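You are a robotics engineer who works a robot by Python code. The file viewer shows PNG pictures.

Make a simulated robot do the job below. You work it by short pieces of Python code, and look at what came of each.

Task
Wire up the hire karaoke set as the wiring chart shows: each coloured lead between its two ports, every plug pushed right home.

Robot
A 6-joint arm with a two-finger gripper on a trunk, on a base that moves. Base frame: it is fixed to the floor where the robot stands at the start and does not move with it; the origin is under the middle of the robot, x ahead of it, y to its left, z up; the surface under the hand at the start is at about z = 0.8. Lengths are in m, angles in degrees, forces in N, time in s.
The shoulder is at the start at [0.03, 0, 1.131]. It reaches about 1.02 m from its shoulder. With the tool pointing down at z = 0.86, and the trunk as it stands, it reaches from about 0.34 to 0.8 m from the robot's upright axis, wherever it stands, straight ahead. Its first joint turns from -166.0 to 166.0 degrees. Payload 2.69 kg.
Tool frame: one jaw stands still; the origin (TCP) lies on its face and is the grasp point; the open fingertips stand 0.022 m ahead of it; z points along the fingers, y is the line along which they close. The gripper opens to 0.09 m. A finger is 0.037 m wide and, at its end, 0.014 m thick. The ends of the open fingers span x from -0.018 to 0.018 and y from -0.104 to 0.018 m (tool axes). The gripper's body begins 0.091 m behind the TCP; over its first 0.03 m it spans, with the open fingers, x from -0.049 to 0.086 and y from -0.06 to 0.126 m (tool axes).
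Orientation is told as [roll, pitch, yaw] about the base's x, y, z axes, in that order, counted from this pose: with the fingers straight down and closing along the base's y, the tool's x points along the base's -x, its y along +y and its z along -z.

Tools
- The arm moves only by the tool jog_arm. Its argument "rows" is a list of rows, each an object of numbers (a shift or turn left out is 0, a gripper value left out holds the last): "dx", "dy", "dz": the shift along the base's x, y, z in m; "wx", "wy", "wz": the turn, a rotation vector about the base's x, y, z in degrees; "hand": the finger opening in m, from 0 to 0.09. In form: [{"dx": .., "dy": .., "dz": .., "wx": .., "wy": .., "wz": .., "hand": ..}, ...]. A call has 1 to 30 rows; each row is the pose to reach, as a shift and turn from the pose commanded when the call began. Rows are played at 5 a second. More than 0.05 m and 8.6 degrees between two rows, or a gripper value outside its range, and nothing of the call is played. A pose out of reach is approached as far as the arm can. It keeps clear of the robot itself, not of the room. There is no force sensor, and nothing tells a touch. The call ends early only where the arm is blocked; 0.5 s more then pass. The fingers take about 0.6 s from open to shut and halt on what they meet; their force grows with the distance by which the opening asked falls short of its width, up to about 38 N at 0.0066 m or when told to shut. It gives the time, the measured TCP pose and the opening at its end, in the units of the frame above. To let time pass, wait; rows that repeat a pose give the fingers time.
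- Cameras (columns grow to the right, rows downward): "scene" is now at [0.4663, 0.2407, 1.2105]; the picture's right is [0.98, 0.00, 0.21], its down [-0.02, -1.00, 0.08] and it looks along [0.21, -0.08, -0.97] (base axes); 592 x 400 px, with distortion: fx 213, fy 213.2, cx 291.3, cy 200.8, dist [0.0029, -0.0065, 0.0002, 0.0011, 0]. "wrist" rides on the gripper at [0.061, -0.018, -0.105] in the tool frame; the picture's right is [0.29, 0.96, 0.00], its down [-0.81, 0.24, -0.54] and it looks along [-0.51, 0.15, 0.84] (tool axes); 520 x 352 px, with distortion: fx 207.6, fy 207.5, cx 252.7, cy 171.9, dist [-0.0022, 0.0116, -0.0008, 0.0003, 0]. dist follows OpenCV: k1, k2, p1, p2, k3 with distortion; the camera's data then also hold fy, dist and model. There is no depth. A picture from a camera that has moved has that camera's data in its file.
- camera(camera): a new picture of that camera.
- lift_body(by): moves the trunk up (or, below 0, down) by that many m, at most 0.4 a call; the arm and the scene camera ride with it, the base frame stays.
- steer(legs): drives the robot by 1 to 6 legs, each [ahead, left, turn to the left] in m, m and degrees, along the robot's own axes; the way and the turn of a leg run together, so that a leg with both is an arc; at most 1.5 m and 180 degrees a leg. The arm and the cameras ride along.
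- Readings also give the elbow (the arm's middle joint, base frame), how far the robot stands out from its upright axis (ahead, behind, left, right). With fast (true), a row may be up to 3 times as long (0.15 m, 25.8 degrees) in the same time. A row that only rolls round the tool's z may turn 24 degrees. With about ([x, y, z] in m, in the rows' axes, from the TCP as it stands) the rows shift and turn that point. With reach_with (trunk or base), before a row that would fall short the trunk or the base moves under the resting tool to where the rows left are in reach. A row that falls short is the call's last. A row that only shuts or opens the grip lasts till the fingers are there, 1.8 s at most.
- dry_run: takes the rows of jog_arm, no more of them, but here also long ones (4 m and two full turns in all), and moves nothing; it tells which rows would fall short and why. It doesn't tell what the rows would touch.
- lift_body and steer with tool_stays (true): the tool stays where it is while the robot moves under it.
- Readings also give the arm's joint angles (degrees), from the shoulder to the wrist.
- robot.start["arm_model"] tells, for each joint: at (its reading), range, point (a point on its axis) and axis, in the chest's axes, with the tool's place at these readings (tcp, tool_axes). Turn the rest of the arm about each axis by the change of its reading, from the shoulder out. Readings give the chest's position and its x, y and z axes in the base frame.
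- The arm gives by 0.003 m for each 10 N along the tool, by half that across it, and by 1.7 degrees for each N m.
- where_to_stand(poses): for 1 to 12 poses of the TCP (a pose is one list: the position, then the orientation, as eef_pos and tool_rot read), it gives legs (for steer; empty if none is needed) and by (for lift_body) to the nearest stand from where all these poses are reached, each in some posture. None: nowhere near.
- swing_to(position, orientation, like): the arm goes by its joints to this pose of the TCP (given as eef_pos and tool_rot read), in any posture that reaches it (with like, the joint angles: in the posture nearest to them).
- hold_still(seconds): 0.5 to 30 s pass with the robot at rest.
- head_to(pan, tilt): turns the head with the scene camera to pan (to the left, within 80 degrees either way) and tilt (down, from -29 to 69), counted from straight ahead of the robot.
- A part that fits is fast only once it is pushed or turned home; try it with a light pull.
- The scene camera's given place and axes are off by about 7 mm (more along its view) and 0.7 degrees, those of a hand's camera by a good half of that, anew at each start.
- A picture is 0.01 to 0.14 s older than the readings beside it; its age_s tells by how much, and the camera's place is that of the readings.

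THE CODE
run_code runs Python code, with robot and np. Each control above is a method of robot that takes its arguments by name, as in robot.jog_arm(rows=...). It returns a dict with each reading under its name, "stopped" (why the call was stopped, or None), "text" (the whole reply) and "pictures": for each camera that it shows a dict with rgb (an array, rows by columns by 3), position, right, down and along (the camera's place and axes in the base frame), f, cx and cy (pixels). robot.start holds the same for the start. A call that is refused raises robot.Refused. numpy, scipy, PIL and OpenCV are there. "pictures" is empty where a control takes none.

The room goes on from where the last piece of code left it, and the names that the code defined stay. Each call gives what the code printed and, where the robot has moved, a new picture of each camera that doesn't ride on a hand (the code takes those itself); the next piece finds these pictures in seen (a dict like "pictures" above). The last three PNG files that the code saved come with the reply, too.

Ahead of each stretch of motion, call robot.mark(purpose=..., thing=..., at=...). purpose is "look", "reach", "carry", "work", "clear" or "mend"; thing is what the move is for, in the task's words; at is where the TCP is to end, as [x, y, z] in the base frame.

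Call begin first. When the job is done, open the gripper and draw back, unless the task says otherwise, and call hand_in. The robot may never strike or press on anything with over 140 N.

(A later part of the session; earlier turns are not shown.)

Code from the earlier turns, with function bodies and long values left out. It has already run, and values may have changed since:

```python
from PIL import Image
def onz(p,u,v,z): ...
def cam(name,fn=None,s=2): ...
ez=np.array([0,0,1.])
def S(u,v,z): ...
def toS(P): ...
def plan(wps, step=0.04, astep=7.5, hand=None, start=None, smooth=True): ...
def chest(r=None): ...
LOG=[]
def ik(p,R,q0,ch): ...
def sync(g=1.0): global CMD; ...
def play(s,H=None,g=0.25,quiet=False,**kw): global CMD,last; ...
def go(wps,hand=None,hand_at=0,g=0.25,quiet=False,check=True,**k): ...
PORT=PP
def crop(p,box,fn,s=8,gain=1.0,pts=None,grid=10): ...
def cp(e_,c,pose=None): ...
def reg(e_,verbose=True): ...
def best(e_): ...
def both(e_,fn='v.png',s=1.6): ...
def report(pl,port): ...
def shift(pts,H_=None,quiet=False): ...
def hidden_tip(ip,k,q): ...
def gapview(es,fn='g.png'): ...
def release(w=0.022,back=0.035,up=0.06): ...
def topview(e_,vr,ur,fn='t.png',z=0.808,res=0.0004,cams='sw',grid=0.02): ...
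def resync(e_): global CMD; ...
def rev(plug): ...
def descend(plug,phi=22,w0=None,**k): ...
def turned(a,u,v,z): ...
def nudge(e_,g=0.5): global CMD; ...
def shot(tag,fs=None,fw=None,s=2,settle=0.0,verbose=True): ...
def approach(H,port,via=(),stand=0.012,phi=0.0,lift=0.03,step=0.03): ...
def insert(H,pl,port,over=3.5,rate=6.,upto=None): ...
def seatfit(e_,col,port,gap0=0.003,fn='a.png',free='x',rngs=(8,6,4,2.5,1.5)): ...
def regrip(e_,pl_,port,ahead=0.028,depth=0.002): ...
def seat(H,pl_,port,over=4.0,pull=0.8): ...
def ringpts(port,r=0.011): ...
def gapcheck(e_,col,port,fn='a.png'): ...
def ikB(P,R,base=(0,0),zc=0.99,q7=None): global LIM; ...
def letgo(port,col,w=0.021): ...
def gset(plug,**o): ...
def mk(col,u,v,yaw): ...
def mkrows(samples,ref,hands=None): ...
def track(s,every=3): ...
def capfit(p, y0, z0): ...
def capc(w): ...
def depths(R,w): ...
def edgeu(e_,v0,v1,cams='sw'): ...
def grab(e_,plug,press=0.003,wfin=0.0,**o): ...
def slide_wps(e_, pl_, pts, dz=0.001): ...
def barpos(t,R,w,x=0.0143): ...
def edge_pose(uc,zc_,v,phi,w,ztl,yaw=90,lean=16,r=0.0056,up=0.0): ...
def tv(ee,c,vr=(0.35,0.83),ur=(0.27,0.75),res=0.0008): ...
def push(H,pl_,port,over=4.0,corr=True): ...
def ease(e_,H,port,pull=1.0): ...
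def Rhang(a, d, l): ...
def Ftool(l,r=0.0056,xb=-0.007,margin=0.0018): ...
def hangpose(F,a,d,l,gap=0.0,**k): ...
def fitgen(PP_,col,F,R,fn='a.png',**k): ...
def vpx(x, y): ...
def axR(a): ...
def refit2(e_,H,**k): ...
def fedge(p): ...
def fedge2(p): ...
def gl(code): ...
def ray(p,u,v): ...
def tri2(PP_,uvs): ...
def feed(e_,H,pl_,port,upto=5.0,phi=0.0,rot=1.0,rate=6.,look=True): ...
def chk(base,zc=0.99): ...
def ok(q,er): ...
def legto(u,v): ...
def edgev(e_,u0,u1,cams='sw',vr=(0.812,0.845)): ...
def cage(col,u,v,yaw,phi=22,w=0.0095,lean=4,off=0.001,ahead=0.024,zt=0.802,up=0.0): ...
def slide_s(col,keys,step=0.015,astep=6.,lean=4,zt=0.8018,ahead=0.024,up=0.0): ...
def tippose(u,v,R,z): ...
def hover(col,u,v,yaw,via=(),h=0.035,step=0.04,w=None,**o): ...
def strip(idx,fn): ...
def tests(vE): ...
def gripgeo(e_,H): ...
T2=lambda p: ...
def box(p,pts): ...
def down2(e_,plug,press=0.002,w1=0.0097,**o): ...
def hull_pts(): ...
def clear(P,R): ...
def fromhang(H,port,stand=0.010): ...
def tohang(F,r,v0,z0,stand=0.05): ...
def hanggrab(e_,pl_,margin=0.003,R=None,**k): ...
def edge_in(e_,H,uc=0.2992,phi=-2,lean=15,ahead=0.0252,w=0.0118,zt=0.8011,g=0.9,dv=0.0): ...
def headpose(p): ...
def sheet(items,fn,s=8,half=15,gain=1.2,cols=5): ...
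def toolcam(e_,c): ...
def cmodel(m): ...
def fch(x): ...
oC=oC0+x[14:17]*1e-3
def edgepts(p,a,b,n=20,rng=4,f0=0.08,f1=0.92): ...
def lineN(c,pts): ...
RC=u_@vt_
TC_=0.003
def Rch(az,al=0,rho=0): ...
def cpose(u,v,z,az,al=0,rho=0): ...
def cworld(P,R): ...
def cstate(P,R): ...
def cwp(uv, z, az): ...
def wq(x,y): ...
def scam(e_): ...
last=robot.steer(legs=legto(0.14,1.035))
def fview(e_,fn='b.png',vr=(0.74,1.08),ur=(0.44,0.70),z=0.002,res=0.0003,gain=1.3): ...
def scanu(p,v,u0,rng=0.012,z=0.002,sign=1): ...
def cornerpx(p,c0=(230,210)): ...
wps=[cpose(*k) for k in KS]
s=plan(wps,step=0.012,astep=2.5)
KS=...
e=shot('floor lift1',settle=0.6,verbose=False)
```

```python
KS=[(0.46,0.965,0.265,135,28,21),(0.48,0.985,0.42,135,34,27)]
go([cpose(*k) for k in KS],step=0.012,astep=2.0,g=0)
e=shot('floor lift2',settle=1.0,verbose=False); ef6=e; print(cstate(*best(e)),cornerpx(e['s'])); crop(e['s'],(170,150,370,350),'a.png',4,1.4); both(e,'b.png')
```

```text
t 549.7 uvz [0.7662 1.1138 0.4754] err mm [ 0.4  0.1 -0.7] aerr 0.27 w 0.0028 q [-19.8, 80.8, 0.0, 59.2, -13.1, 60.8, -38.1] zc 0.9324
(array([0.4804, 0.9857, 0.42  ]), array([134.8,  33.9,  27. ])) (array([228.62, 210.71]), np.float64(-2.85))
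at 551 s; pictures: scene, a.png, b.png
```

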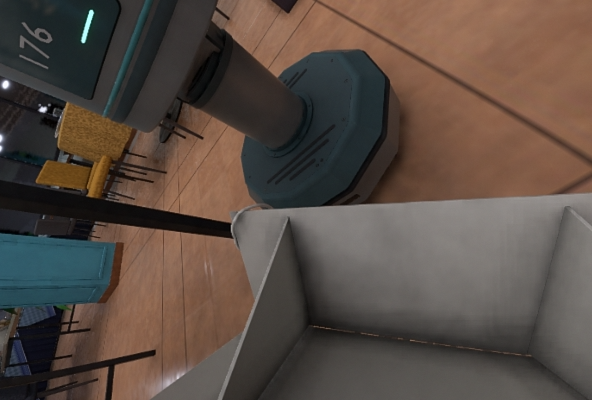

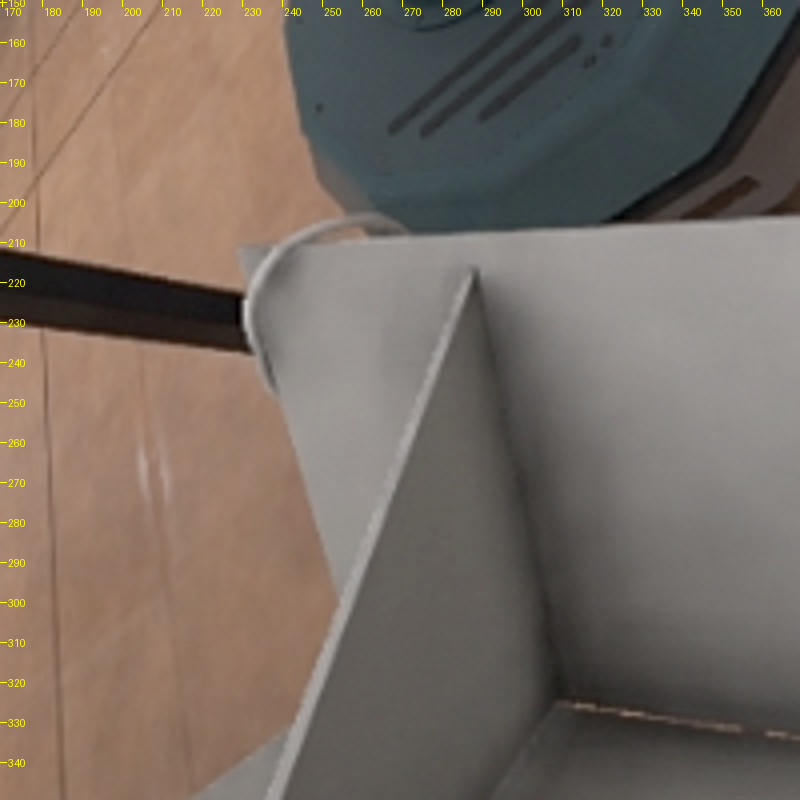

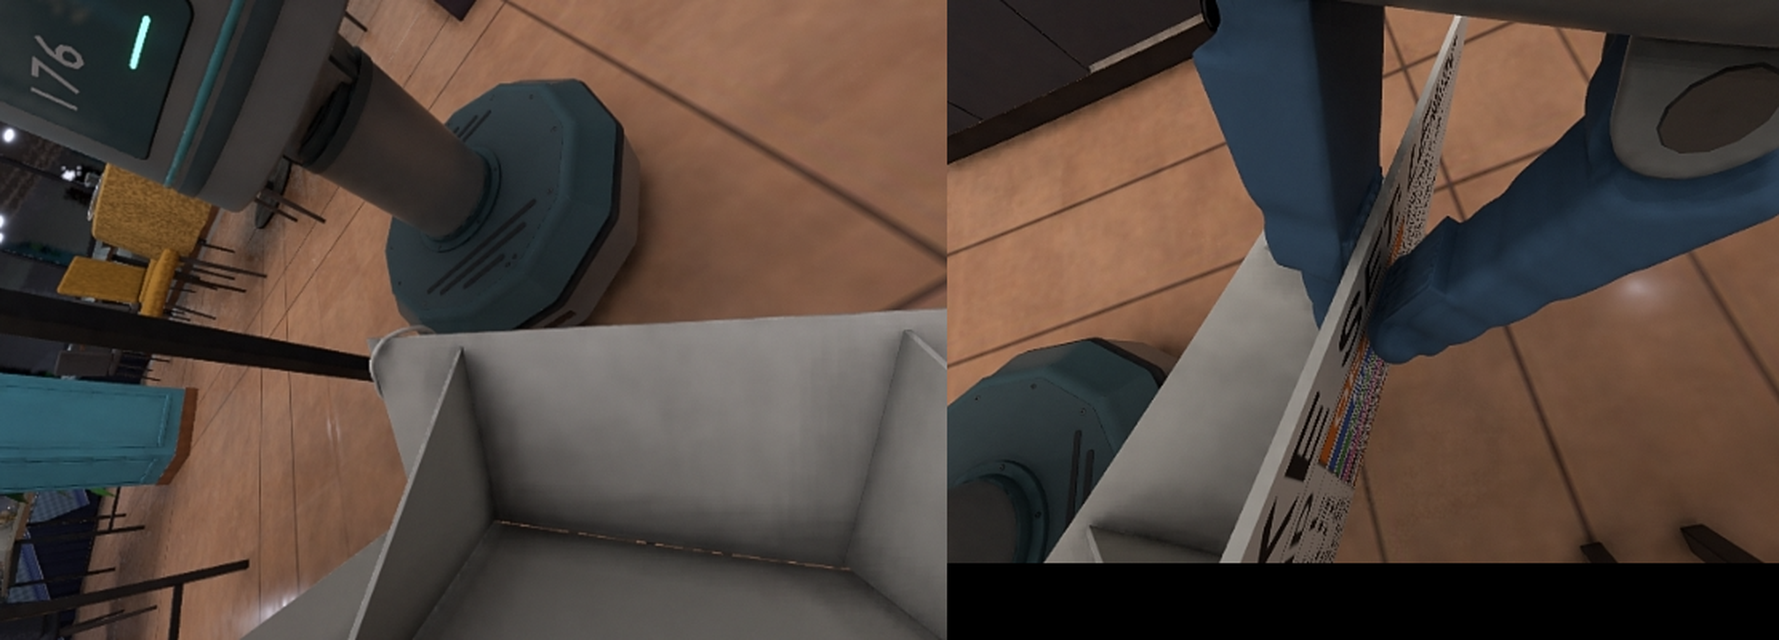

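```python
def trackz(s,dz=0,every=3,q=None,base=None):
    q=np.array(last['joint angles'] if q is None else q,float); c,A=chest(); c=c+ez*dz
    if base is not None: c=S(base[0],base[1],c[2])
    for i,(p,R) in enumerate(s):
        q,er=ik(p,R,q,(c,A))
        if i%every==0 or i==len(s)-1 or er>0.01:
            C=cworld(p,R); print(i,*cstate(p,R),q.round(0),round(er,3),'vmin %.2f umax %.2f zmin %.2f axis %.2f'%(C[:,1].min(),C[:,0].max(),C[:,2].min(),np.linalg.norm(C[:,:2]-toS(c)[:2],axis=1).min()))
    return q
w1=[cpose(0.49,0.995,0.47,140,34,39),cpose(0.50,1.01,0.72,178,33,40)]
s=plan(w1,step=0.02,astep=3); print(len(s)); q=trackz(s)
w2=[cpose(0.46,0.74,1.25,180,33,40),cpose(0.45,0.72,1.10,180,32,36),cpose(0.43,0.53,1.0,180,20,18),cpose(0.42,0.46,0.90,180,10,8),cpose(0.42,0.45,0.85,180,0,0)]
s=plan(w2,step=0.03,astep=4,start=cpose(0.50,1.01,1.25,178,33,40)); trackz(s,0.53,3,q)
p=cam('scene'); print(np.abs(p['rgb'].astype(int)-ef6['s']['rgb'])[195:250,225:280].max())
```

```text
23
0 [0.4802 0.9855 0.4251] [135.5  34.   28.3] [-21.  82.   0.  57. -13.  63. -38.] 0.0 vmin 0.87 umax 0.86 zmin 0.15 axis 0.34
3 [0.4849 0.9904 0.4538] [138.4  33.9  35.2] [-26.  85.   0.  51. -16.  70. -39.] 0.0 vmin 0.88 umax 0.83 zmin 0.14 axis 0.34
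6 [0.4874 0.9921 0.4905] [143.2  33.9  39.1] [-31.  83.   0.  54. -19.  72. -40.] 0.0 vmin 0.90 umax 0.78 zmin 0.16 axis 0.34
9 [0.4842 0.9879 0.5358] [150.1  33.7  39.2] [-35.  74.   0.  68. -21.  67. -40.] 0.0 vmin 0.91 umax 0.73 zmin 0.21 axis 0.34
12 [0.4843 0.9873 0.5812] [157.   33.5  39.3] [-39.  66.   0.  78. -23.  65. -41.] 0.0 vmin 0.92 umax 0.68 zmin 0.25 axis 0.34
15 [0.4873 0.9904 0.6268] [164.   33.3  39.5] [-44.  59.   0.  85. -25.  64. -42.] 0.0 vmin 0.95 umax 0.67 zmin 0.30 axis 0.34
18 [0.4926 0.9978 0.6726] [170.9  33.1  39.8] [-49.  52.   0.  91. -26.  64. -44.] 0.0 vmin 0.97 umax 0.66 zmin 0.34 axis 0.35
21 [0.4991 1.0084 0.7146] [177.2  33.   40. ] [-53.  47.   0.  95. -27.  65. -46.] 0.0 vmin 1.00 umax 0.66 zmin 0.38 axis 0.35
22 [0.5  1.01 0.72] [178.  33.  40.] [-54.  46.   0.  95. -27.  66. -46.] 0.0 vmin 1.00 umax 0.66 zmin 0.39 axis 0.36
0 [0.4976 0.9941 1.25  ] [178.1  33.   40. ] [-53.  45.   0.  98. -28.  64. -46.] 0.0 vmin 0.99 umax 0.66 zmin 0.92 axis 0.35
3 [0.4848 0.9072 1.25  ] [178.8  33.   40. ] [-47.  38.   0. 113. -34.  55. -44.] 0.0 vmin 0.90 umax 0.65 zmin 0.92 axis 0.28
6 [0.4719 0.8204 1.25  ] [179.4  33.   40. ] [-40.  33.   0. 125. -42.  48. -42.] 0.0 vmin 0.82 umax 0.64 zmin 0.92 axis 0.22
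9 [0.4598 0.7429 1.2375] [180.   32.9  39.7] [-31.  31.   0. 133. -54.  41. -38.] 0.0 vmin 0.74 umax 0.62 zmin 0.91 axis 0.17
12 [0.4529 0.7257 1.1437] [-180.    32.3   37.2] [-28.  43.   0. 133. -69.  33. -21.] 0.0 vmin 0.73 umax 0.62 zmin 0.83 axis 0.18
15 [0.4434 0.6758 1.078 ] [-179.6   29.4   31.9] [-17.  47.   0. 135. -95.  28.  -1.] 0.0 vmin 0.68 umax 0.61 zmin 0.79 axis 0.19
18 [0.4347 0.6005 1.0386] [-179.5   24.7   24.8] [   1.   46.    0.  137. -124.   24.   14.] 0.0 vmin 0.60 umax 0.61 zmin 0.80 axis 0.22
21 [0.4292 0.5309 0.9965] [-179.9   19.8   17.9] [  19.   45.    0.  134. -152.   19.   28.] 0.0 vmin 0.53 umax 0.61 zmin 0.81 axis 0.26
22 [0.4262 0.5108 0.9732] [-179.8   17.4   15.3] [  25.   47.    0.  133. -164.   18.   36.] 0.016 vmin 0.51 umax 0.61 zmin 0.81 axis 0.27
23 [0.4233 0.4921 0.9466] [-179.8   14.8   12.7] [  28.   48.    0.  130. -164.   17.   34.] 0.089 vmin 0.49 umax 0.61 zmin 0.81 axis 0.29
24 [0.4211 0.4741 0.9206] [-179.8   12.1   10.1] [  32.   50.    0.  127. -164.   14.   32.] 0.158 vmin 0.47 umax 0.61 zmin 0.81 axis 0.30
25 [0.4197 0.4615 0.8983] [-179.9    9.3    7.5] [  35.   51.    0.  124. -164.   11.   31.] 0.226 vmin 0.46 umax 0.61 zmin 0.81 axis 0.31
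26 [0.419  0.4557 0.8808] [-179.8    6.4    5.1] [  37.   52.    0.  123. -164.    9.   30.] 0.296 vmin 0.46 umax 0.61 zmin 0.82 axis 0.31
27 [0.4191 0.4527 0.8656] [-179.8    3.3    2.7] [  39.   52.    0.  122. -164.    6.   29.] 0.365 vmin 0.45 umax 0.61 zmin 0.83 axis 0.32
28 [0.4196 0.4508 0.8548] [-179.9    1.1    0.8] [  41.   52.    0.  120. -164.    4.   28.] 0.415 vmin 0.45 umax 0.61 zmin 0.85 axis 0.32
29 [0.42 0.45 0.85] [180.  -0.  -0.] [  42.   52.    0.  120. -164.    2.   27.] 0.439 vmin 0.45 umax 0.62 zmin 0.85 axis 0.32
56
at 555 s; pictures: none, as the robot has not moved
```

```python
p2=cam('scene'); p3=cam('scene')
ims=[crop(q,(215,190,285,260),None,6,1.4) for q in (ef6['s'],p,p2,p3)]
I=Image.new('RGB',(1700,420)); [I.paste(m,(425*i,0)) for i,m in enumerate(ims)]; I.save('a.png')
```

```text
at 556 s; pictures: a.png
```

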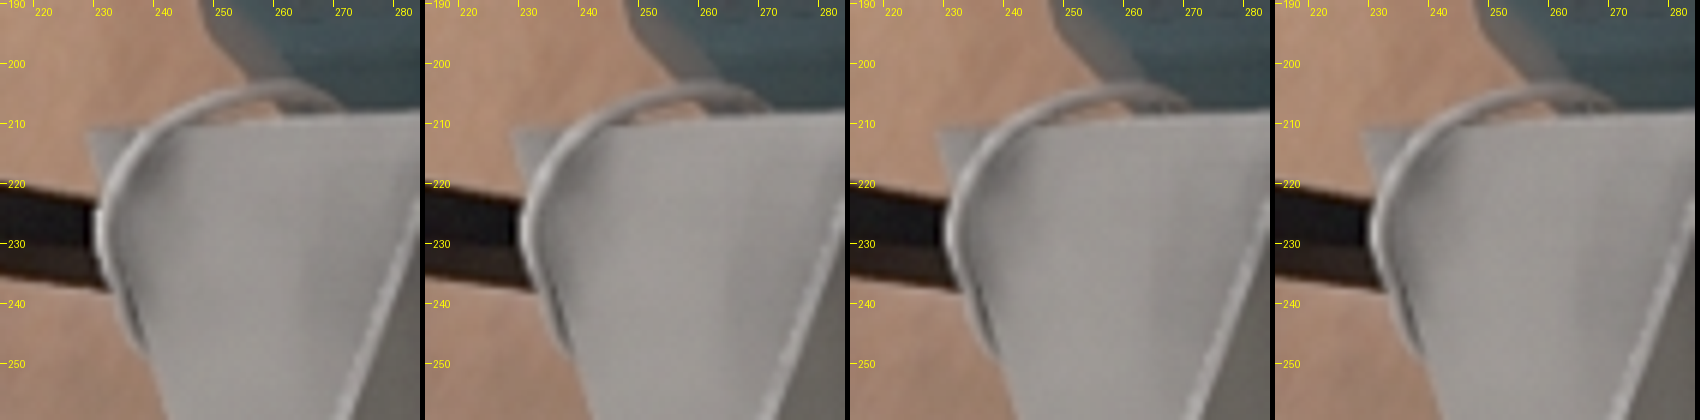

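```python
w1=[cpose(0.49,0.995,0.47,138,34,39),cpose(0.50,1.01,0.60,150,33,40),cpose(0.51,1.02,0.98,158,33,40)]
s=plan(w1,step=0.02,astep=3); print(len(s)); q=trackz(s,0,5)
w2=[cpose(0.47,0.78,1.25,160,33,40),cpose(0.455,0.735,1.12,162,32,37),cpose(0.44,0.57,1.02,172,22,20),cpose(0.425,0.49,0.91,180,10,8),cpose(0.42,0.475,0.85,182,0,0)]
s=plan(w2,step=0.03,astep=4,start=cpose(0.51,1.02,1.25,158,33,40)); trackz(s,0.27,2,q)
```

```text
33
0 [0.4804 0.9856 0.4256] [135.3  34.   28.4] [-21.  82.   0.  57. -13.  63. -38.] 0.0 vmin 0.87 umax 0.86 zmin 0.15 axis 0.34
5 [0.4905 0.9962 0.4845] [139.4  33.9  39.1] [-29.  86.   0.  48. -17.  76. -40.] 0.0 vmin 0.89 umax 0.81 zmin 0.16 axis 0.35
10 [0.4968 1.0058 0.5709] [147.3  33.2  39.8] [-35.  74.   0.  62. -20.  74. -41.] 0.0 vmin 0.92 umax 0.76 zmin 0.24 axis 0.35
15 [0.5014 1.0114 0.6651] [151.4  33.   40. ] [-37.  63.   0.  69. -20.  78. -43.] 0.0 vmin 0.93 umax 0.73 zmin 0.33 axis 0.36
20 [0.5038 1.0137 0.7629] [153.4  33.   40. ] [-39.  54.   0.  70. -20.  84. -46.] 0.0 vmin 0.94 umax 0.72 zmin 0.43 axis 0.36
25 [0.5064 1.0163 0.8607] [155.5  33.   40. ] [-40.  47.   0.  68. -21.  93. -50.] 0.0 vmin 0.95 umax 0.71 zmin 0.53 axis 0.36
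30 [0.5093 1.0193 0.9585] [157.5  33.   40. ] [-41.  42.   0.  61. -21. 103. -55.] 0.0 vmin 0.96 umax 0.71 zmin 0.63 axis 0.36
32 [0.51 1.02 0.98] [158.  33.  40.] [-42.  42.   0.  59. -22. 106. -56.] 0.0 vmin 0.96 umax 0.71 zmin 0.65 axis 0.37
0 [0.5073 1.0041 1.25  ] [158.1  33.   40. ] [-41.  40.   0.  63. -22. 104. -57.] 0.0 vmin 0.94 umax 0.70 zmin 0.92 axis 0.36
2 [0.4977 0.9463 1.25  ] [158.6  33.   40. ] [-37.  33.   0.  74. -23.  98. -58.] 0.0 vmin 0.89 umax 0.69 zmin 0.92 axis 0.36
4 [0.4881 0.8885 1.25  ] [159.1  33.   40. ] [-33.  27.   0.  83. -25.  93. -61.] 0.0 vmin 0.83 umax 0.68 zmin 0.92 axis 0.37
6 [0.4784 0.8307 1.25  ] [159.6  33.   40. ] [-28.  23.   0.  91. -27.  88. -64.] 0.0 vmin 0.77 umax 0.67 zmin 0.92 axis 0.34
8 [0.4693 0.7803 1.2381] [160.1  32.9  39.7] [-24.  19.   0.  97. -29.  83. -66.] 0.0 vmin 0.72 umax 0.66 zmin 0.91 axis 0.31
10 [0.4622 0.7566 1.1826] [161.   32.5  38.4] [-21.  20.   0. 105. -30.  74. -64.] 0.0 vmin 0.70 umax 0.65 zmin 0.86 axis 0.30
12 [0.4551 0.7319 1.1254] [162.3  31.8  36.5] [-18.  21.   0. 111. -32.  65. -62.] 0.0 vmin 0.68 umax 0.64 zmin 0.81 axis 0.29
14 [0.448  0.6813 1.0882] [165.6  29.2  31.3] [-11.  17.   0. 117. -33.  55. -66.] 0.0 vmin 0.64 umax 0.62 zmin 0.80 axis 0.29
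16 [0.443  0.6276 1.0555] [168.8  25.9  25.8] [ -2.  13.   0. 122. -33.  45. -73.] 0.0 vmin 0.59 umax 0.62 zmin 0.81 axis 0.29
18 [0.4395 0.577  1.0222] [171.8  22.3  20.5] [  9.  11.   0. 125. -28.  36. -85.] 0.0 vmin 0.55 umax 0.62 zmin 0.81 axis 0.30
20 [0.4323 0.5367 0.9754] [175.5  17.5  15. ] [  21.    9.    0.  129.  -16.   25. -106.] 0.0 vmin 0.52 umax 0.62 zmin 0.81 axis 0.30
22 [0.4265 0.5022 0.9273] [178.9  12.1   9.8] [  33.   10.    0.  132.   15.   19. -146.] 0.0 vmin 0.50 umax 0.62 zmin 0.82 axis 0.30
24 [0.4223 0.4835 0.8863] [-179.1    6.3    5. ] [  43.   13.    0.  131.   35.   23. -172.] 0.057 vmin 0.48 umax 0.62 zmin 0.83 axis 0.30
25 [0.4209 0.4791 0.8685] [-178.5    3.3    2.6] [  46.   14.    0.  129.   34.   26. -172.] 0.128 vmin 0.48 umax 0.62 zmin 0.84 axis 0.30
26 [0.4202 0.4762 0.8557] [-178.1    1.1    0.8] [  48.   15.    0.  128.   34.   28. -172.] 0.18 vmin 0.48 umax 0.62 zmin 0.85 axis 0.30
27 [0.42  0.475 0.85 ] [-178.    0.    0.] [  49.   16.    0.  127.   33.   30. -172.] 0.204 vmin 0.48 umax 0.61 zmin 0.85 axis 0.29
at 556 s; pictures: none, as the robot has not moved
```

```python
for dz in (0.15,0.2):
    w1=[cpose(0.49,0.995,0.47,138,34,39),cpose(0.50,1.0,0.60,148,33,40),cpose(0.48,1.0,1.23-dz,152,33,40)]
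    s=plan(w1,step=0.02,astep=3); print(dz,len(s)); q=trackz(s,0,12)
    w2=[cpose(0.46,0.78,1.23,155,33,40),cpose(0.45,0.74,1.12,157,32,37),cpose(0.43,0.58,1.02,163,22,20),cpose(0.415,0.50,0.91,166,10,8),cpose(0.41,0.485,0.85,167,0,0)]
    s=plan(w2,step=0.03,astep=4,start=cpose(0.48,1.0,1.23,152,33,40)); trackz(s,dz,3,q)
```

```text
0.15 38
0 [0.4804 0.9856 0.4256] [135.3  34.   28.4] [-21.  82.   0.  57. -13.  63. -38.] 0.0 vmin 0.87 umax 0.86 zmin 0.15 axis 0.34
12 [0.4994 0.9999 0.6125] [148.1  33.   40. ] [-35.  69.   0.  65. -20.  75. -42.] 0.0 vmin 0.91 umax 0.76 zmin 0.28 axis 0.36
24 [0.4896 0.9999 0.8453] [150.  33.  40.] [-36.  47.   0.  71. -20.  91. -48.] 0.0 vmin 0.92 umax 0.73 zmin 0.51 axis 0.35
36 [0.4803 1.     1.0732] [151.9  33.   40. ] [-38.  37.   0.  52. -22. 115. -58.] 0.034 vmin 0.92 umax 0.71 zmin 0.74 axis 0.34
37 [0.48 1.   1.08] [152.  33.  40.] [-38.  37.   0.  52. -23. 115. -59.] 0.048 vmin 0.92 umax 0.71 zmin 0.75 axis 0.34
0 [0.4785 0.9834 1.23  ] [152.2  33.   40. ] [-37.  36.   0.  54. -23. 115. -60.] 0.021 vmin 0.91 umax 0.70 zmin 0.90 axis 0.34
3 [0.4702 0.8928 1.23  ] [153.5  33.   40. ] [-30.  27.   0.  69. -25. 108. -64.] 0.0 vmin 0.82 umax 0.69 zmin 0.90 axis 0.35
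6 [0.462  0.8027 1.2295] [154.7  33.   40. ] [-23.  20.   0.  79. -28. 100. -71.] 0.0 vmin 0.73 umax 0.67 zmin 0.90 axis 0.34
9 [0.4536 0.7546 1.1602] [156.3  32.4  38.1] [-18.  17.   0.  92. -28.  88. -70.] 0.0 vmin 0.69 umax 0.66 zmin 0.84 axis 0.32
12 [0.4421 0.6944 1.0922] [159.   29.4  32.1] [-10.  13.   0. 102. -28.  74. -72.] 0.0 vmin 0.63 umax 0.65 zmin 0.80 axis 0.32
15 [0.4326 0.6172 1.0437] [161.9  24.6  23.9] [  3.   9.   0. 107. -24.  62. -82.] 0.0 vmin 0.56 umax 0.65 zmin 0.81 axis 0.34
18 [0.4226 0.551  0.9804] [164.4  17.9  15.7] [ 18.   6.   0. 112. -15.  48. -97.] 0.0 vmin 0.50 umax 0.68 zmin 0.81 axis 0.36
21 [0.4142 0.501  0.9068] [166.1   9.4   7.5] [  33.    5.    0.  117.    6.   36. -123.] 0.0 vmin 0.45 umax 0.69 zmin 0.82 axis 0.38
24 [0.4101 0.4864 0.8559] [167.    1.1   0.8] [  46.    5.    0.  122.   33.   34. -155.] 0.0 vmin 0.44 umax 0.69 zmin 0.85 axis 0.38
25 [0.41  0.485 0.85 ] [167.   0.   0.] [  48.    5.    0.  123.   36.   34. -159.] 0.0 vmin 0.44 umax 0.69 zmin 0.85 axis 0.38
0.2 35
0 [0.4804 0.9857 0.4256] [135.4  34.   28.4] [-21.  82.   0.  57. -13.  63. -38.] 0.0 vmin 0.87 umax 0.86 zmin 0.15 axis 0.34
12 [0.4992 1.     0.6157] [148.1  33.   40. ] [-35.  68.   0.  66. -20.  75. -42.] 0.0 vmin 0.91 umax 0.75 zmin 0.28 axis 0.36
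24 [0.4882 0.9999 0.8513] [150.3  33.   40. ] [-36.  46.   0.  71. -20.  91. -48.] 0.0 vmin 0.92 umax 0.73 zmin 0.52 axis 0.34
34 [0.48 1.   1.03] [152.  33.  40.] [-38.  38.   0.  57. -21. 111. -56.] 0.0 vmin 0.92 umax 0.71 zmin 0.70 axis 0.34
0 [0.4785 0.9834 1.23  ] [152.2  33.   40. ] [-37.  36.   0.  61. -22. 109. -56.] 0.0 vmin 0.91 umax 0.70 zmin 0.90 axis 0.34
3 [0.4702 0.8928 1.23  ] [153.5  33.   40. ] [-30.  27.   0.  75. -24. 101. -61.] 0.0 vmin 0.82 umax 0.69 zmin 0.90 axis 0.35
6 [0.462  0.8027 1.2295] [154.7  33.   40. ] [-23.  21.   0.  86. -27.  94. -67.] 0.0 vmin 0.73 umax 0.67 zmin 0.90 axis 0.34
9 [0.4536 0.7546 1.1602] [156.3  32.4  38.1] [-18.  19.   0.  97. -28.  82. -67.] 0.0 vmin 0.69 umax 0.66 zmin 0.84 axis 0.32
12 [0.4421 0.6944 1.0922] [159.   29.4  32.1] [-10.  16.   0. 106. -29.  68. -69.] 0.0 vmin 0.63 umax 0.65 zmin 0.80 axis 0.32
15 [0.4326 0.6172 1.0437] [161.9  24.6  23.9] [  3.  11.   0. 111. -26.  55. -79.] 0.0 vmin 0.56 umax 0.65 zmin 0.81 axis 0.34
18 [0.4226 0.551  0.9804] [164.4  17.9  15.7] [ 18.   9.   0. 116. -17.  41. -94.] 0.0 vmin 0.50 umax 0.68 zmin 0.81 axis 0.36
21 [0.4142 0.501  0.9068] [166.1   9.4   7.5] [  33.    9.    0.  121.    7.   28. -125.] 0.0 vmin 0.45 umax 0.69 zmin 0.82 axis 0.38
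24 [0.4101 0.4864 0.8559] [167.    1.1   0.8] [  46.    9.    0.  126.   41.   28. -164.] 0.0 vmin 0.44 umax 0.69 zmin 0.85 axis 0.38
25 [0.41  0.485 0.85 ] [167.   0.   0.] [  48.    9.    0.  126.   45.   28. -169.] 0.0 vmin 0.44 umax 0.69 zmin 0.85 axis 0.38
at 556 s; pictures: none, as the robot has not moved
```

```python
robot.mark(purpose='mend',thing='white lead, back onto the table',at=cpose(0.41,0.485,0.85,165,0,0)[0].tolist())
w1=[cpose(0.49,0.995,0.48,138,34,39),cpose(0.50,1.0,0.62,148,33,40),cpose(0.48,1.0,1.05,152,33,40)]
s=plan(w1,step=0.021,astep=2.6); print(len(s))
# one call of 30 rows, eased at both ends
s=plan(w1,step=0.005,astep=0.7); n=len(s); x=np.linspace(0,1,31)[1:]; w_=np.minimum(1,np.minimum(x/0.14,(1.02-x)/0.16)); idx=np.round(np.cumsum(w_)/w_.sum()*(n-1)).astype(int)
play([s[i] for i in idx],g=0)
p1=cam('scene')
last=robot.lift_body(by=0.18); sync(1.0)
e=shot('lead high',verbose=False); print(cstate(*best(e)))
ims=[crop(q,(215,190,285,260),None,6,1.4) for q in (p1,e['s'])]
I=Image.new('RGB',(850,420)); [I.paste(m,(425*i,0)) for i,m in enumerate(ims)]; I.save('a.png')
```

```text
35
t 562.9 uvz [0.6886 1.2384 1.0493] err mm [-1.1 -1.2 -1.1] aerr 0.33 w 0.0028 q [-37.6, 37.9, 0.0, 55.2, -21.5, 113.5, -57.0] zc 0.9329
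(array([0.4793, 1.    , 1.2281]), array([151.9,  33.3,  40. ]))
at 566 s; pictures: scene, a.png
```

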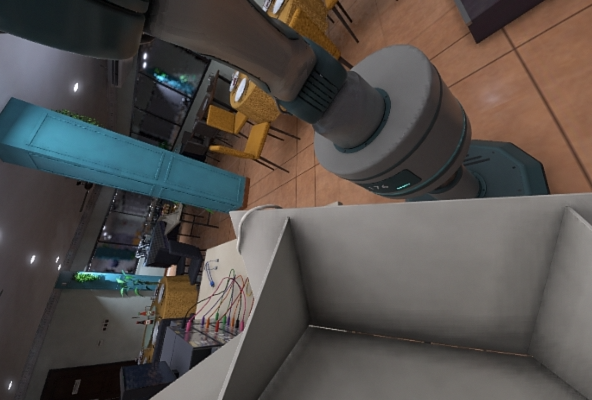

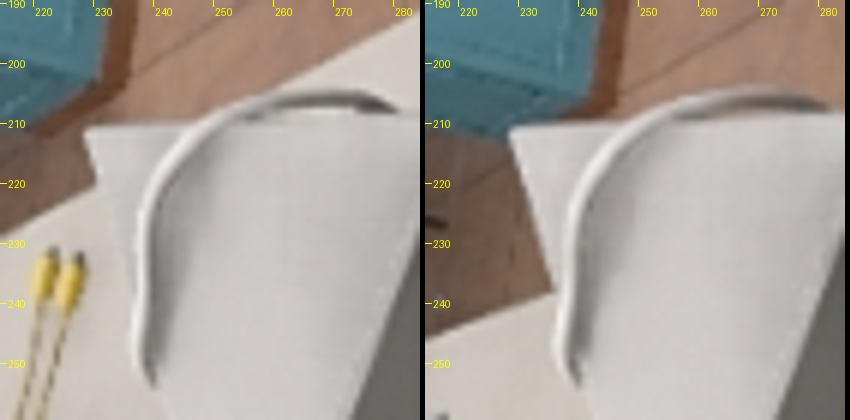

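```python
def eased(wps,n,a=0.14,b=0.16,**k):
    s=plan(wps,step=k.pop('step',0.005),astep=k.pop('astep',0.7),**k); m=len(s); x=np.linspace(0,1,n+1)[1:]; w_=np.minimum(1,np.minimum(x/a,(1.02-x)/b)); idx=np.round(np.cumsum(w_)/w_.sum()*(m-1)).astype(int); return [s[i] for i in idx]
w2=[cpose(0.46,0.80,1.23,155,33,40),cpose(0.45,0.745,1.19,156,33,39),cpose(0.445,0.72,1.115,157,32,36),cpose(0.43,0.58,1.02,162,22,20),cpose(0.415,0.505,0.915,165,10,8)]
s=eased(w2,30); trackz(s,0,4)
play(s,g=0.5)
e=shot('lead laid',settle=0.5,verbose=False); print(cstate(*best(e))); both(e,'a.png'); crop(e['s'],(190,160,390,300),'b.png',5,1.0)
```

```text
0 [0.4793 0.9918 1.2274] [152.   33.4  40. ] [-37.  37.   0.  56. -22. 113. -57.] 0.0 vmin 0.92 umax 0.71 zmin 0.90 axis 0.34
4 [0.4715 0.9143 1.2285] [153.2  33.2  40. ] [-32.  29.   0.  71. -24. 105. -61.] 0.0 vmin 0.84 umax 0.69 zmin 0.90 axis 0.35
8 [0.4616 0.8163 1.2298] [154.7  33.   40. ] [-24.  21.   0.  83. -27.  97. -68.] 0.0 vmin 0.75 umax 0.67 zmin 0.90 axis 0.35
12 [0.4493 0.7419 1.1807] [156.1  32.9  38.6] [-17.  17.   0.  95. -29.  86. -70.] 0.0 vmin 0.68 umax 0.65 zmin 0.86 axis 0.31
16 [0.4396 0.6871 1.0932] [158.4  29.9  32.2] [ -9.  15.   0. 104. -29.  70. -71.] 0.0 vmin 0.62 umax 0.65 zmin 0.80 axis 0.32
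20 [0.431  0.6053 1.0375] [161.3  24.   22.8] [  6.  11.   0. 109. -24.  57. -82.] 0.0 vmin 0.55 umax 0.66 zmin 0.81 axis 0.35
24 [0.4202 0.5416 0.9665] [163.8  16.1  13.9] [ 21.   8.   0. 115. -13.  41. -98.] 0.0 vmin 0.49 umax 0.69 zmin 0.82 axis 0.37
28 [0.4151 0.506  0.9164] [165.   10.2   8.2] [  32.    8.    0.  119.    3.   33. -119.] 0.0 vmin 0.46 umax 0.70 zmin 0.82 axis 0.39
29 [0.415 0.505 0.915] [165.  10.   8.] [  32.    8.    0.  119.    4.   33. -120.] 0.0 vmin 0.46 umax 0.70 zmin 0.82 axis 0.39
t 573.7 uvz [0.5664 0.7094 1.1015] err mm [-2.2 -4.7  1.9] aerr 0.44 w 0.0028 q [32.5, 7.1, 0.0, 118.7, 3.5, 32.5, -119.8] zc 1.1144
(array([0.4133, 0.4997, 0.9171]), array([164.8,   9.6,   8.2]))
at 574 s; pictures: scene, a.png, b.png
```

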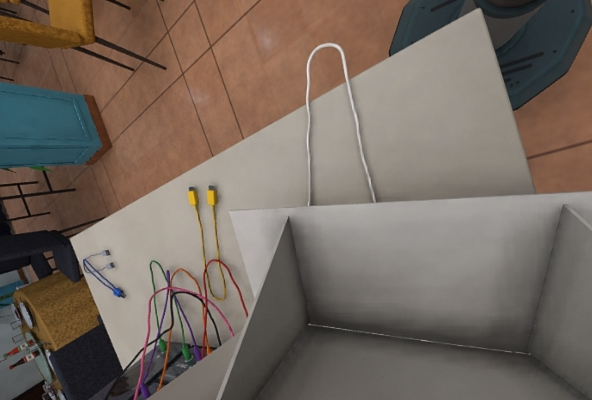

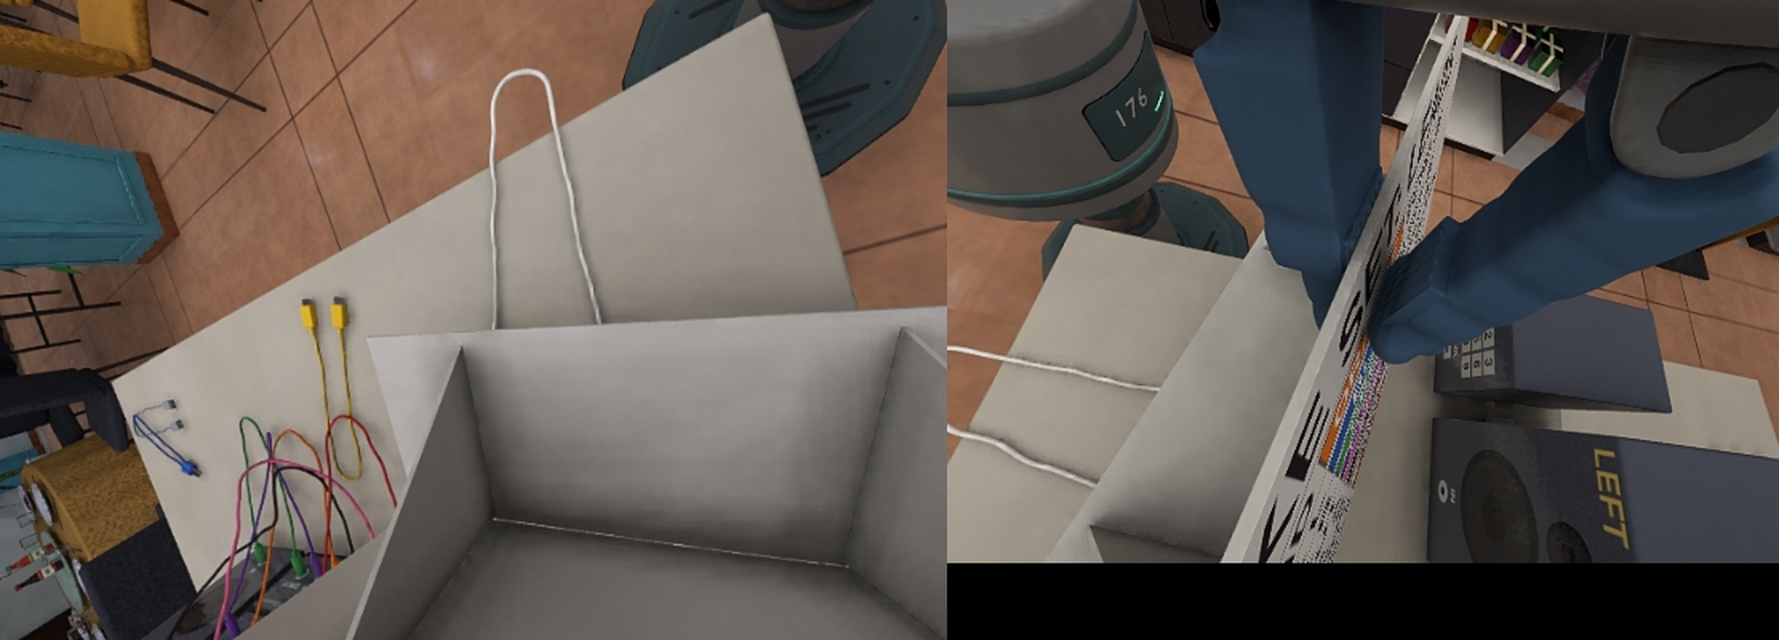

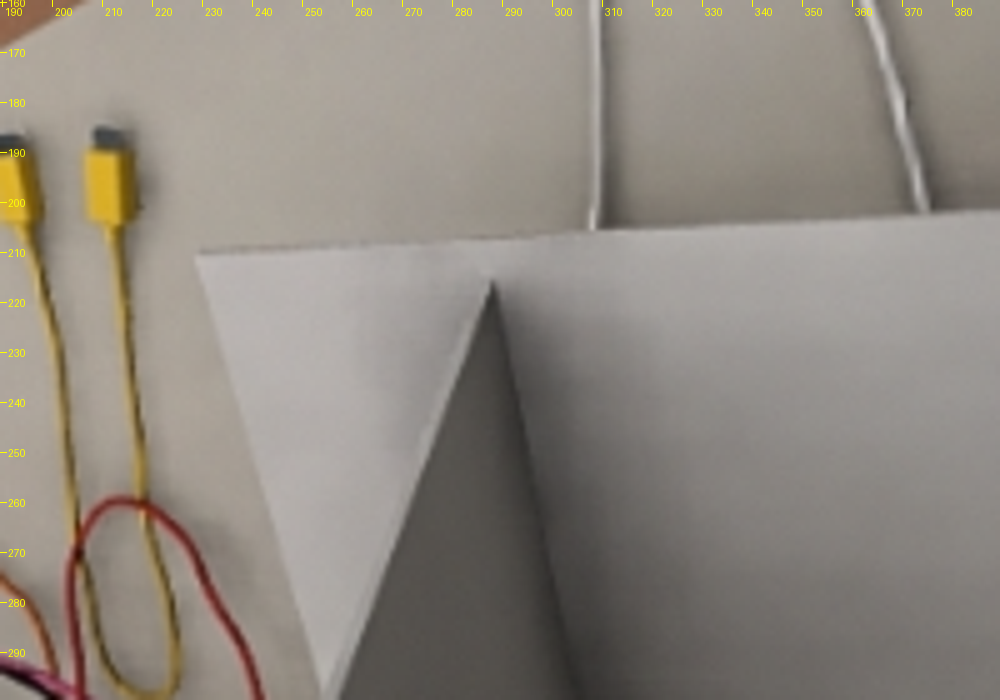

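```python
ewl=e; p2=cam('scene'); print(np.abs(p2['rgb'].astype(int)-e['s']['rgb'])[30:200,300:380].max())
ps=scam(e)
print([toS(onz(ps,*q,0.803)).round(3) for q in [(327,44),(309,104),(347,82),(308,204),(373,201),(480,8),(213,157)]])
```

```text
5
[array([0.242, 0.67 , 0.803]), array([0.303, 0.618, 0.803]), array([0.302, 0.679, 0.803]), array([0.451, 0.561, 0.803]), array([0.473, 0.662, 0.803]), array([0.303, 0.827, 0.803]), array([0.301, 0.39 , 0.803])]
at 574 s; pictures: none, as the robot has not moved
```

```python
print({k:toS(PORT[k]).round(3) for k in PORT})
def ccen(u,v,z,az,al=0):  # pose from the centre of the plate's underside
    R=Rch(az,al,0)@RC.T; return S(u,v,z)-R@(oC+RC@np.array([-0.095,0,-TC_])),R
# original centre from the first grasp pictures
p0_=cp(LOG[0],'s'); print([toS(onz(p0_,*q,0.804)).round(4) for q in [(177,175.5),(406,175)]])
for zc in (1.2,1.26,1.32):
    print(zc,[ikB(*ccen(*k),base=(0.0,0.02),zc=zc) for k in [(0.345,0.02,0.97,-4),(0.345,0.02,0.803,-4),(0.546,0.022,0.802,-8)]])
P,R=ccen(0.546,0.022,0.801,-8); print(toS(P),clear(P,R),cworld(P,R).round(3))
```

```text
{'SPKR': array([0.744, 0.107, 0.848]), 'RET': array([0.744, 0.157, 0.848]), 'SEND': array([0.744, 0.207, 0.848]), 'MIC2': array([0.744, 0.257, 0.848]), 'MIC1': array([0.744, 0.307, 0.848]), 'MUSR': array([0.744, 0.357, 0.848]), 'MUSL': array([0.744, 0.407, 0.848]), 'SPKL': array([0.744, 0.457, 0.848]), 'RIN': array([ 0.744, -0.033,  0.836]), 'LIN': array([0.744, 0.597, 0.836]), 'EOUT': array([0.744, 0.114, 0.956]), 'EIN': array([0.744, 0.184, 0.956]), 'OUTR': array([0.744, 0.302, 0.956]), 'OUTL': array([0.744, 0.355, 0.956]), 'PVID': array([0.744, 0.409, 0.956]), 'PPAD': array([0.744, 0.462, 0.956]), 'MICB': array([0.744, 0.152, 1.049]), 'MICA': array([0.744, 0.234, 1.049]),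 'SVID': array([0.744, 0.442, 1.049]), 'LINK': array([0.744, 0.757, 0.836])}
[array([ 0.6628, -0.1735,  0.804 ]), array([0.6662, 0.2467, 0.804 ])]
1.2 [(array([ -6.,  14.,   0., 110.,   1.,  86.,  92.]), np.float64(0.0)), (array([ -5.,  30.,   0., 118.,   2.,  62.,  92.]), np.float64(0.0)), (array([-5., 51.,  0., 75.,  3., 84., 95.]), np.float64(0.0))]
1.26 [(array([ -5.,  19.,   0., 114.,   1.,  77.,  92.]), np.float64(0.0)), (array([ -5.,  37.,   0., 118.,   2.,  55.,  91.]), np.float64(0.0)), (array([-5., 56.,  0., 75.,  3., 79., 95.]), np.float64(0.0))]
1.32 [(array([ -5.,  24.,   0., 117.,   2.,  69.,  92.]), np.float64(0.0)), (array([ -5.,  45.,   0., 117.,   2.,  48.,  91.]), np.float64(0.0)), (array([-5., 62.,  0., 74.,  3., 74., 95.]), np.float64(0.0))]
[0.5796 0.0146 1.0309] ('spkR', np.float64(0.01), 'minz 1.026') [[ 0.669  0.216  0.801]
 [ 0.611 -0.198  0.801]
 [ 0.418 -0.171  0.801]
 [ 0.476  0.243  0.801]
 [ 0.629  0.222  1.063]
 [ 0.57  -0.193  1.063]]
at 574 s; pictures: none, as the robot has not moved
```

```python
robot.mark(purpose='carry',thing='wiring chart stand, back to its place',at=ccen(0.547,0.018,0.801,-6)[0].tolist())
last=robot.lift_body(by=0.15); sync(1.0)
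e=shot('chart up',verbose=False); both(e,'a.png'); ewl2=e
w3=[ccen(0.55,0.80,1.09,128),ccen(0.61,0.99,1.08,62),ccen(0.49,1.035,1.0,-4)]
s=plan(w3,step=0.045,astep=8); print(len(s)); trackz(s,0,2)
```

```text
23
0 [0.3993 0.5255 1.0691] [160.8   8.4   7.5] [  31.    5.    0.  121.    1.   32. -112.] 0.0 vmin 0.46 umax 0.71 zmin 0.99 axis 0.40
2 [0.3573 0.6218 1.0793] [146.1   4.1   4.7] [ 24.  -4.   0. 127. -10.  32. -81.] 0.0 vmin 0.51 umax 0.75 zmin 1.03 axis 0.45
4 [0.331  0.7235 1.0877] [131.2   0.7   1.1] [ 15. -10.   0. 130. -23.  37. -47.] 0.0 vmin 0.58 umax 0.77 zmin 1.08 axis 0.36
6 [0.332  0.8276 1.0881] [115.6  -0.    0. ] [  2.  -8.   0. 127. -34.  48. -15.] 0.0 vmin 0.65 umax 0.79 zmin 1.09 axis 0.27
8 [0.3536 0.934  1.0857] [99.8 -0.   0. ] [ -8.  -1.   0. 120. -35.  61.   8.] 0.0 vmin 0.74 umax 0.80 zmin 1.09 axis 0.23
10 [0.3919 1.0386 1.0833] [83.9 -0.   0. ] [-14.   7.   0. 111. -31.  72.  25.] 0.0 vmin 0.80 umax 0.81 zmin 1.08 axis 0.24
12 [0.4454 1.1367 1.0809] [68.1 -0.   0. ] [-17.  15.   0. 101. -25.  82.  40.] 0.0 vmin 0.80 umax 0.83 zmin 1.08 axis 0.24
14 [0.4827 1.1983 1.0682] [52.2 -0.  -0. ] [-17.  19.   0.  98. -20.  87.  53.] 0.0 vmin 0.79 umax 0.81 zmin 1.07 axis 0.22
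16 [0.5111 1.2298 1.049 ] [36.4 -0.   0. ] [-15.  19.   0. 100. -14.  88.  65.] 0.0 vmin 0.78 umax 0.76 zmin 1.05 axis 0.23
18 [0.5454 1.2455 1.0298] [20.6 -0.  -0. ] [-12.  19.   0. 104.  -8.  86.  77.] 0.0 vmin 0.79 umax 0.69 zmin 1.03 axis 0.26
20 [0.5809 1.2446 1.0106] [ 4.7 -0.   0. ] [ -9.  18.   0. 109.  -2.  83.  88.] 0.0 vmin 0.81 umax 0.62 zmin 1.01 axis 0.31
22 [0.5994 1.237  1.    ] [-4. -0. -0.] [ -7.  17.   0. 112.   2.  81.  93.] 0.0 vmin 0.82 umax 0.60 zmin 1.00 axis 0.30
at 576 s; pictures: scene, a.png
```

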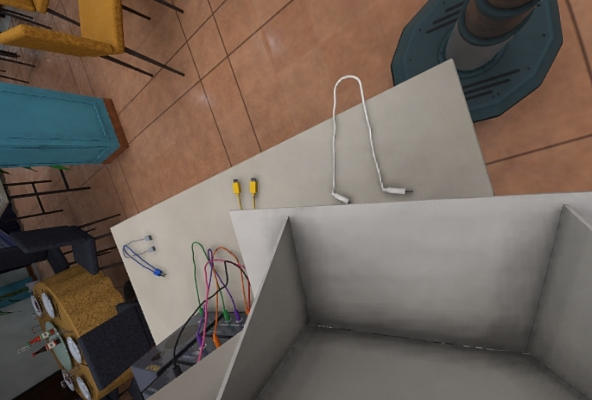

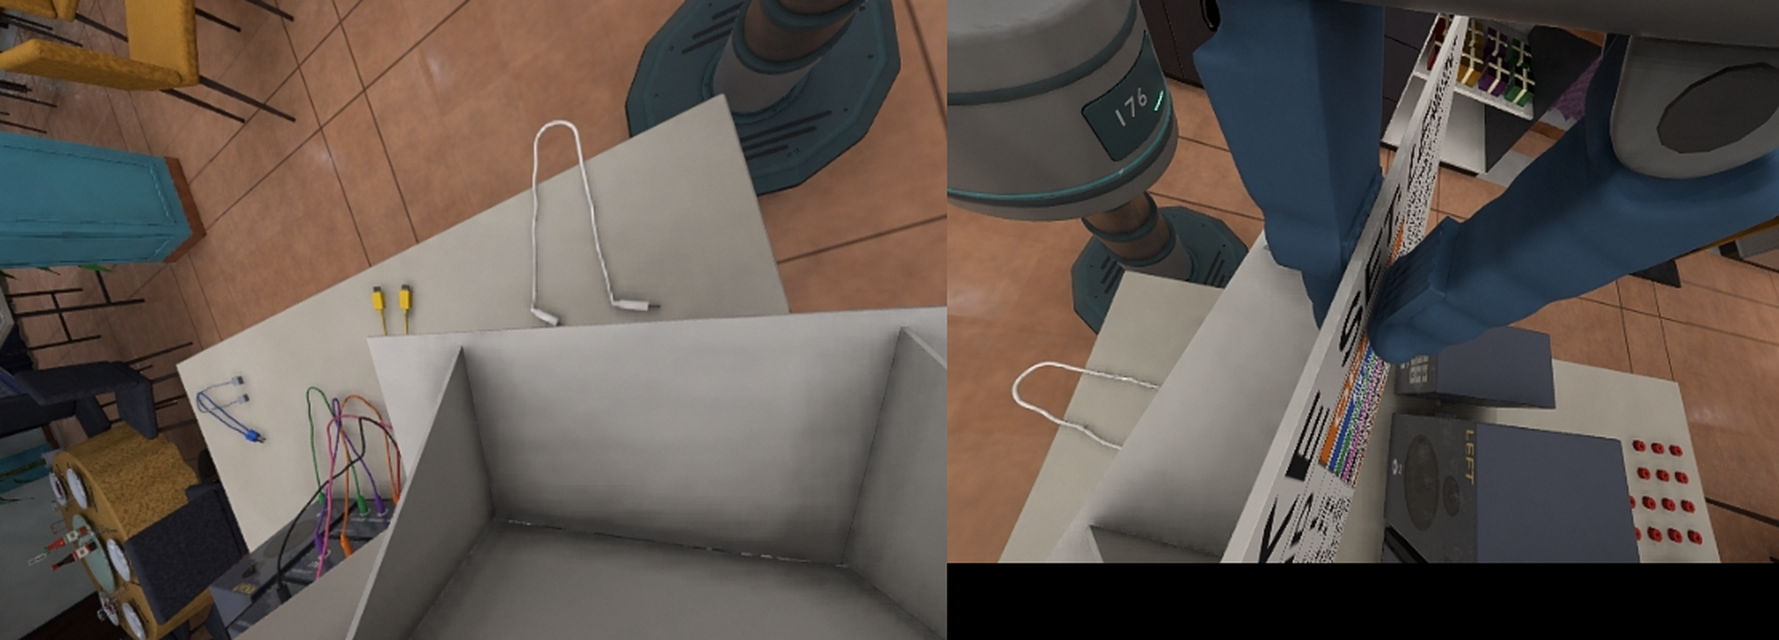

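```python
w3=[ccen(0.585,0.80,1.10,130),ccen(0.66,0.98,1.09,85),ccen(0.64,1.04,1.06,35),ccen(0.49,1.035,1.01,-4)]
s=plan(w3,step=0.045,astep=8); print(len(s)); trackz(s,0,3)
dmin=min(np.linalg.norm(cworld(p,R)[:,:2]-[0.14,1.035],axis=1).min() for p,R in s); print(dmin)
assert dmin>0.26
go(w3,step=0.045,astep=8,g=0.5)
```

```text
23
0 [0.4033 0.5261 1.0704] [160.8   8.4   7.5] [  30.    5.    0.  120.    1.   32. -112.] 0.0 vmin 0.46 umax 0.71 zmin 0.99 axis 0.40
3 [0.3681 0.6759 1.092 ] [138.9   1.9   2.6] [ 18.  -5.   0. 125. -17.  35. -62.] 0.0 vmin 0.55 umax 0.79 zmin 1.07 axis 0.42
6 [0.3798 0.85   1.0968] [115.7  -0.   -0. ] [ -3.  -2.   0. 120. -34.  52. -11.] 0.0 vmin 0.67 umax 0.84 zmin 1.10 axis 0.29
9 [0.4365 1.039  1.0915] [91.9 -0.   0. ] [-17.  12.   0. 103. -31.  72.  20.] 0.0 vmin 0.84 umax 0.86 zmin 1.09 axis 0.29
12 [0.493  1.1639 1.0799] [68.1 -0.   0. ] [-19.  22.   0.  90. -25.  86.  40.] 0.0 vmin 0.83 umax 0.88 zmin 1.08 axis 0.28
15 [0.5642 1.2432 1.0656] [44.3 -0.   0. ] [-18.  29.   0.  83. -16.  94.  59.] 0.0 vmin 0.81 umax 0.86 zmin 1.07 axis 0.29
18 [0.5982 1.2669 1.0415] [20.6 -0.   0. ] [-14.  25.   0.  92.  -7.  92.  78.] 0.0 vmin 0.81 umax 0.75 zmin 1.04 axis 0.32
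21 [0.5996 1.2424 1.0136] [-1.2 -0.  -0. ] [ -8.  17.   0. 109.   1.  84.  92.] 0.0 vmin 0.82 umax 0.60 zmin 1.01 axis 0.32
22 [0.5994 1.237  1.01  ] [-4. -0. -0.] [ -7.  16.   0. 112.   2.  82.  93.] 0.0 vmin 0.82 umax 0.60 zmin 1.01 axis 0.30
0.2772805064976603
t 581.3 uvz [0.5256 1.033  1.2395] err mm [ 1.6  3.  -0.4] aerr 0.40 w 0.0028 q [-7.0, 15.9, 0.0, 111.4, 1.6, 82.7, 93.2] zc 1.2628
at 581 s; pictures: scene
```

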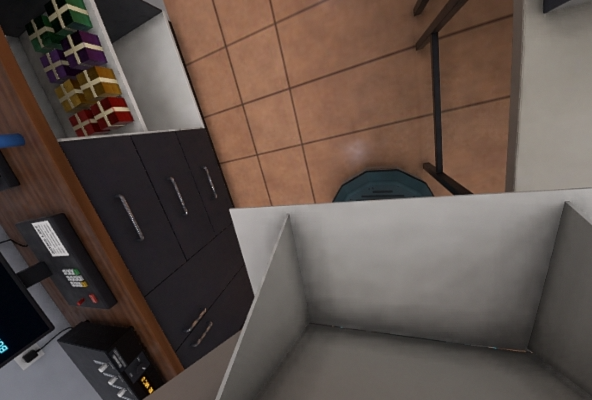

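```python
a=legto(0.0,0.92)[0]; b=legto(0.0,0.018)[0]
last=robot.steer(legs=[a,[b[0]-a[0],b[1]-a[1],0]]); sync(1.0); print(last['text'][:330])
last=robot.head_to(pan=0,tilt=-10)
e=shot('chart mid',verbose=False); both(e,'a.png'); print(cworld(*best(e)).round(3)); ecm=e
```

```text
clock: 587.3
eef_pos: [0.366, 0.0557, 1.2394]
tool_rot: [-30.2, -0.1, -88.7]
width: 0.0028
joint angles: [-6.8, 15.9, 0.0, 111.4, 1.8, 82.8, 92.9]
elbow: [0.1626, 0.0295, 1.6433]
trunk travel left (down, up): [-0.332, 0.208]
robot x, y, heading: [-0.0145, 0.0201, -2.0]
stands out: [0.572, 0.27, 0.27, 0.27]
chest position: [-0.01
[[ 0.45   0.219  1.009]
 [ 0.411 -0.197  1.009]
 [ 0.217 -0.179  1.01 ]
 [ 0.256  0.237  1.01 ]
 [ 0.411  0.223  1.272]
 [ 0.372 -0.194  1.271]]
at 588 s; pictures: scene, a.png
```

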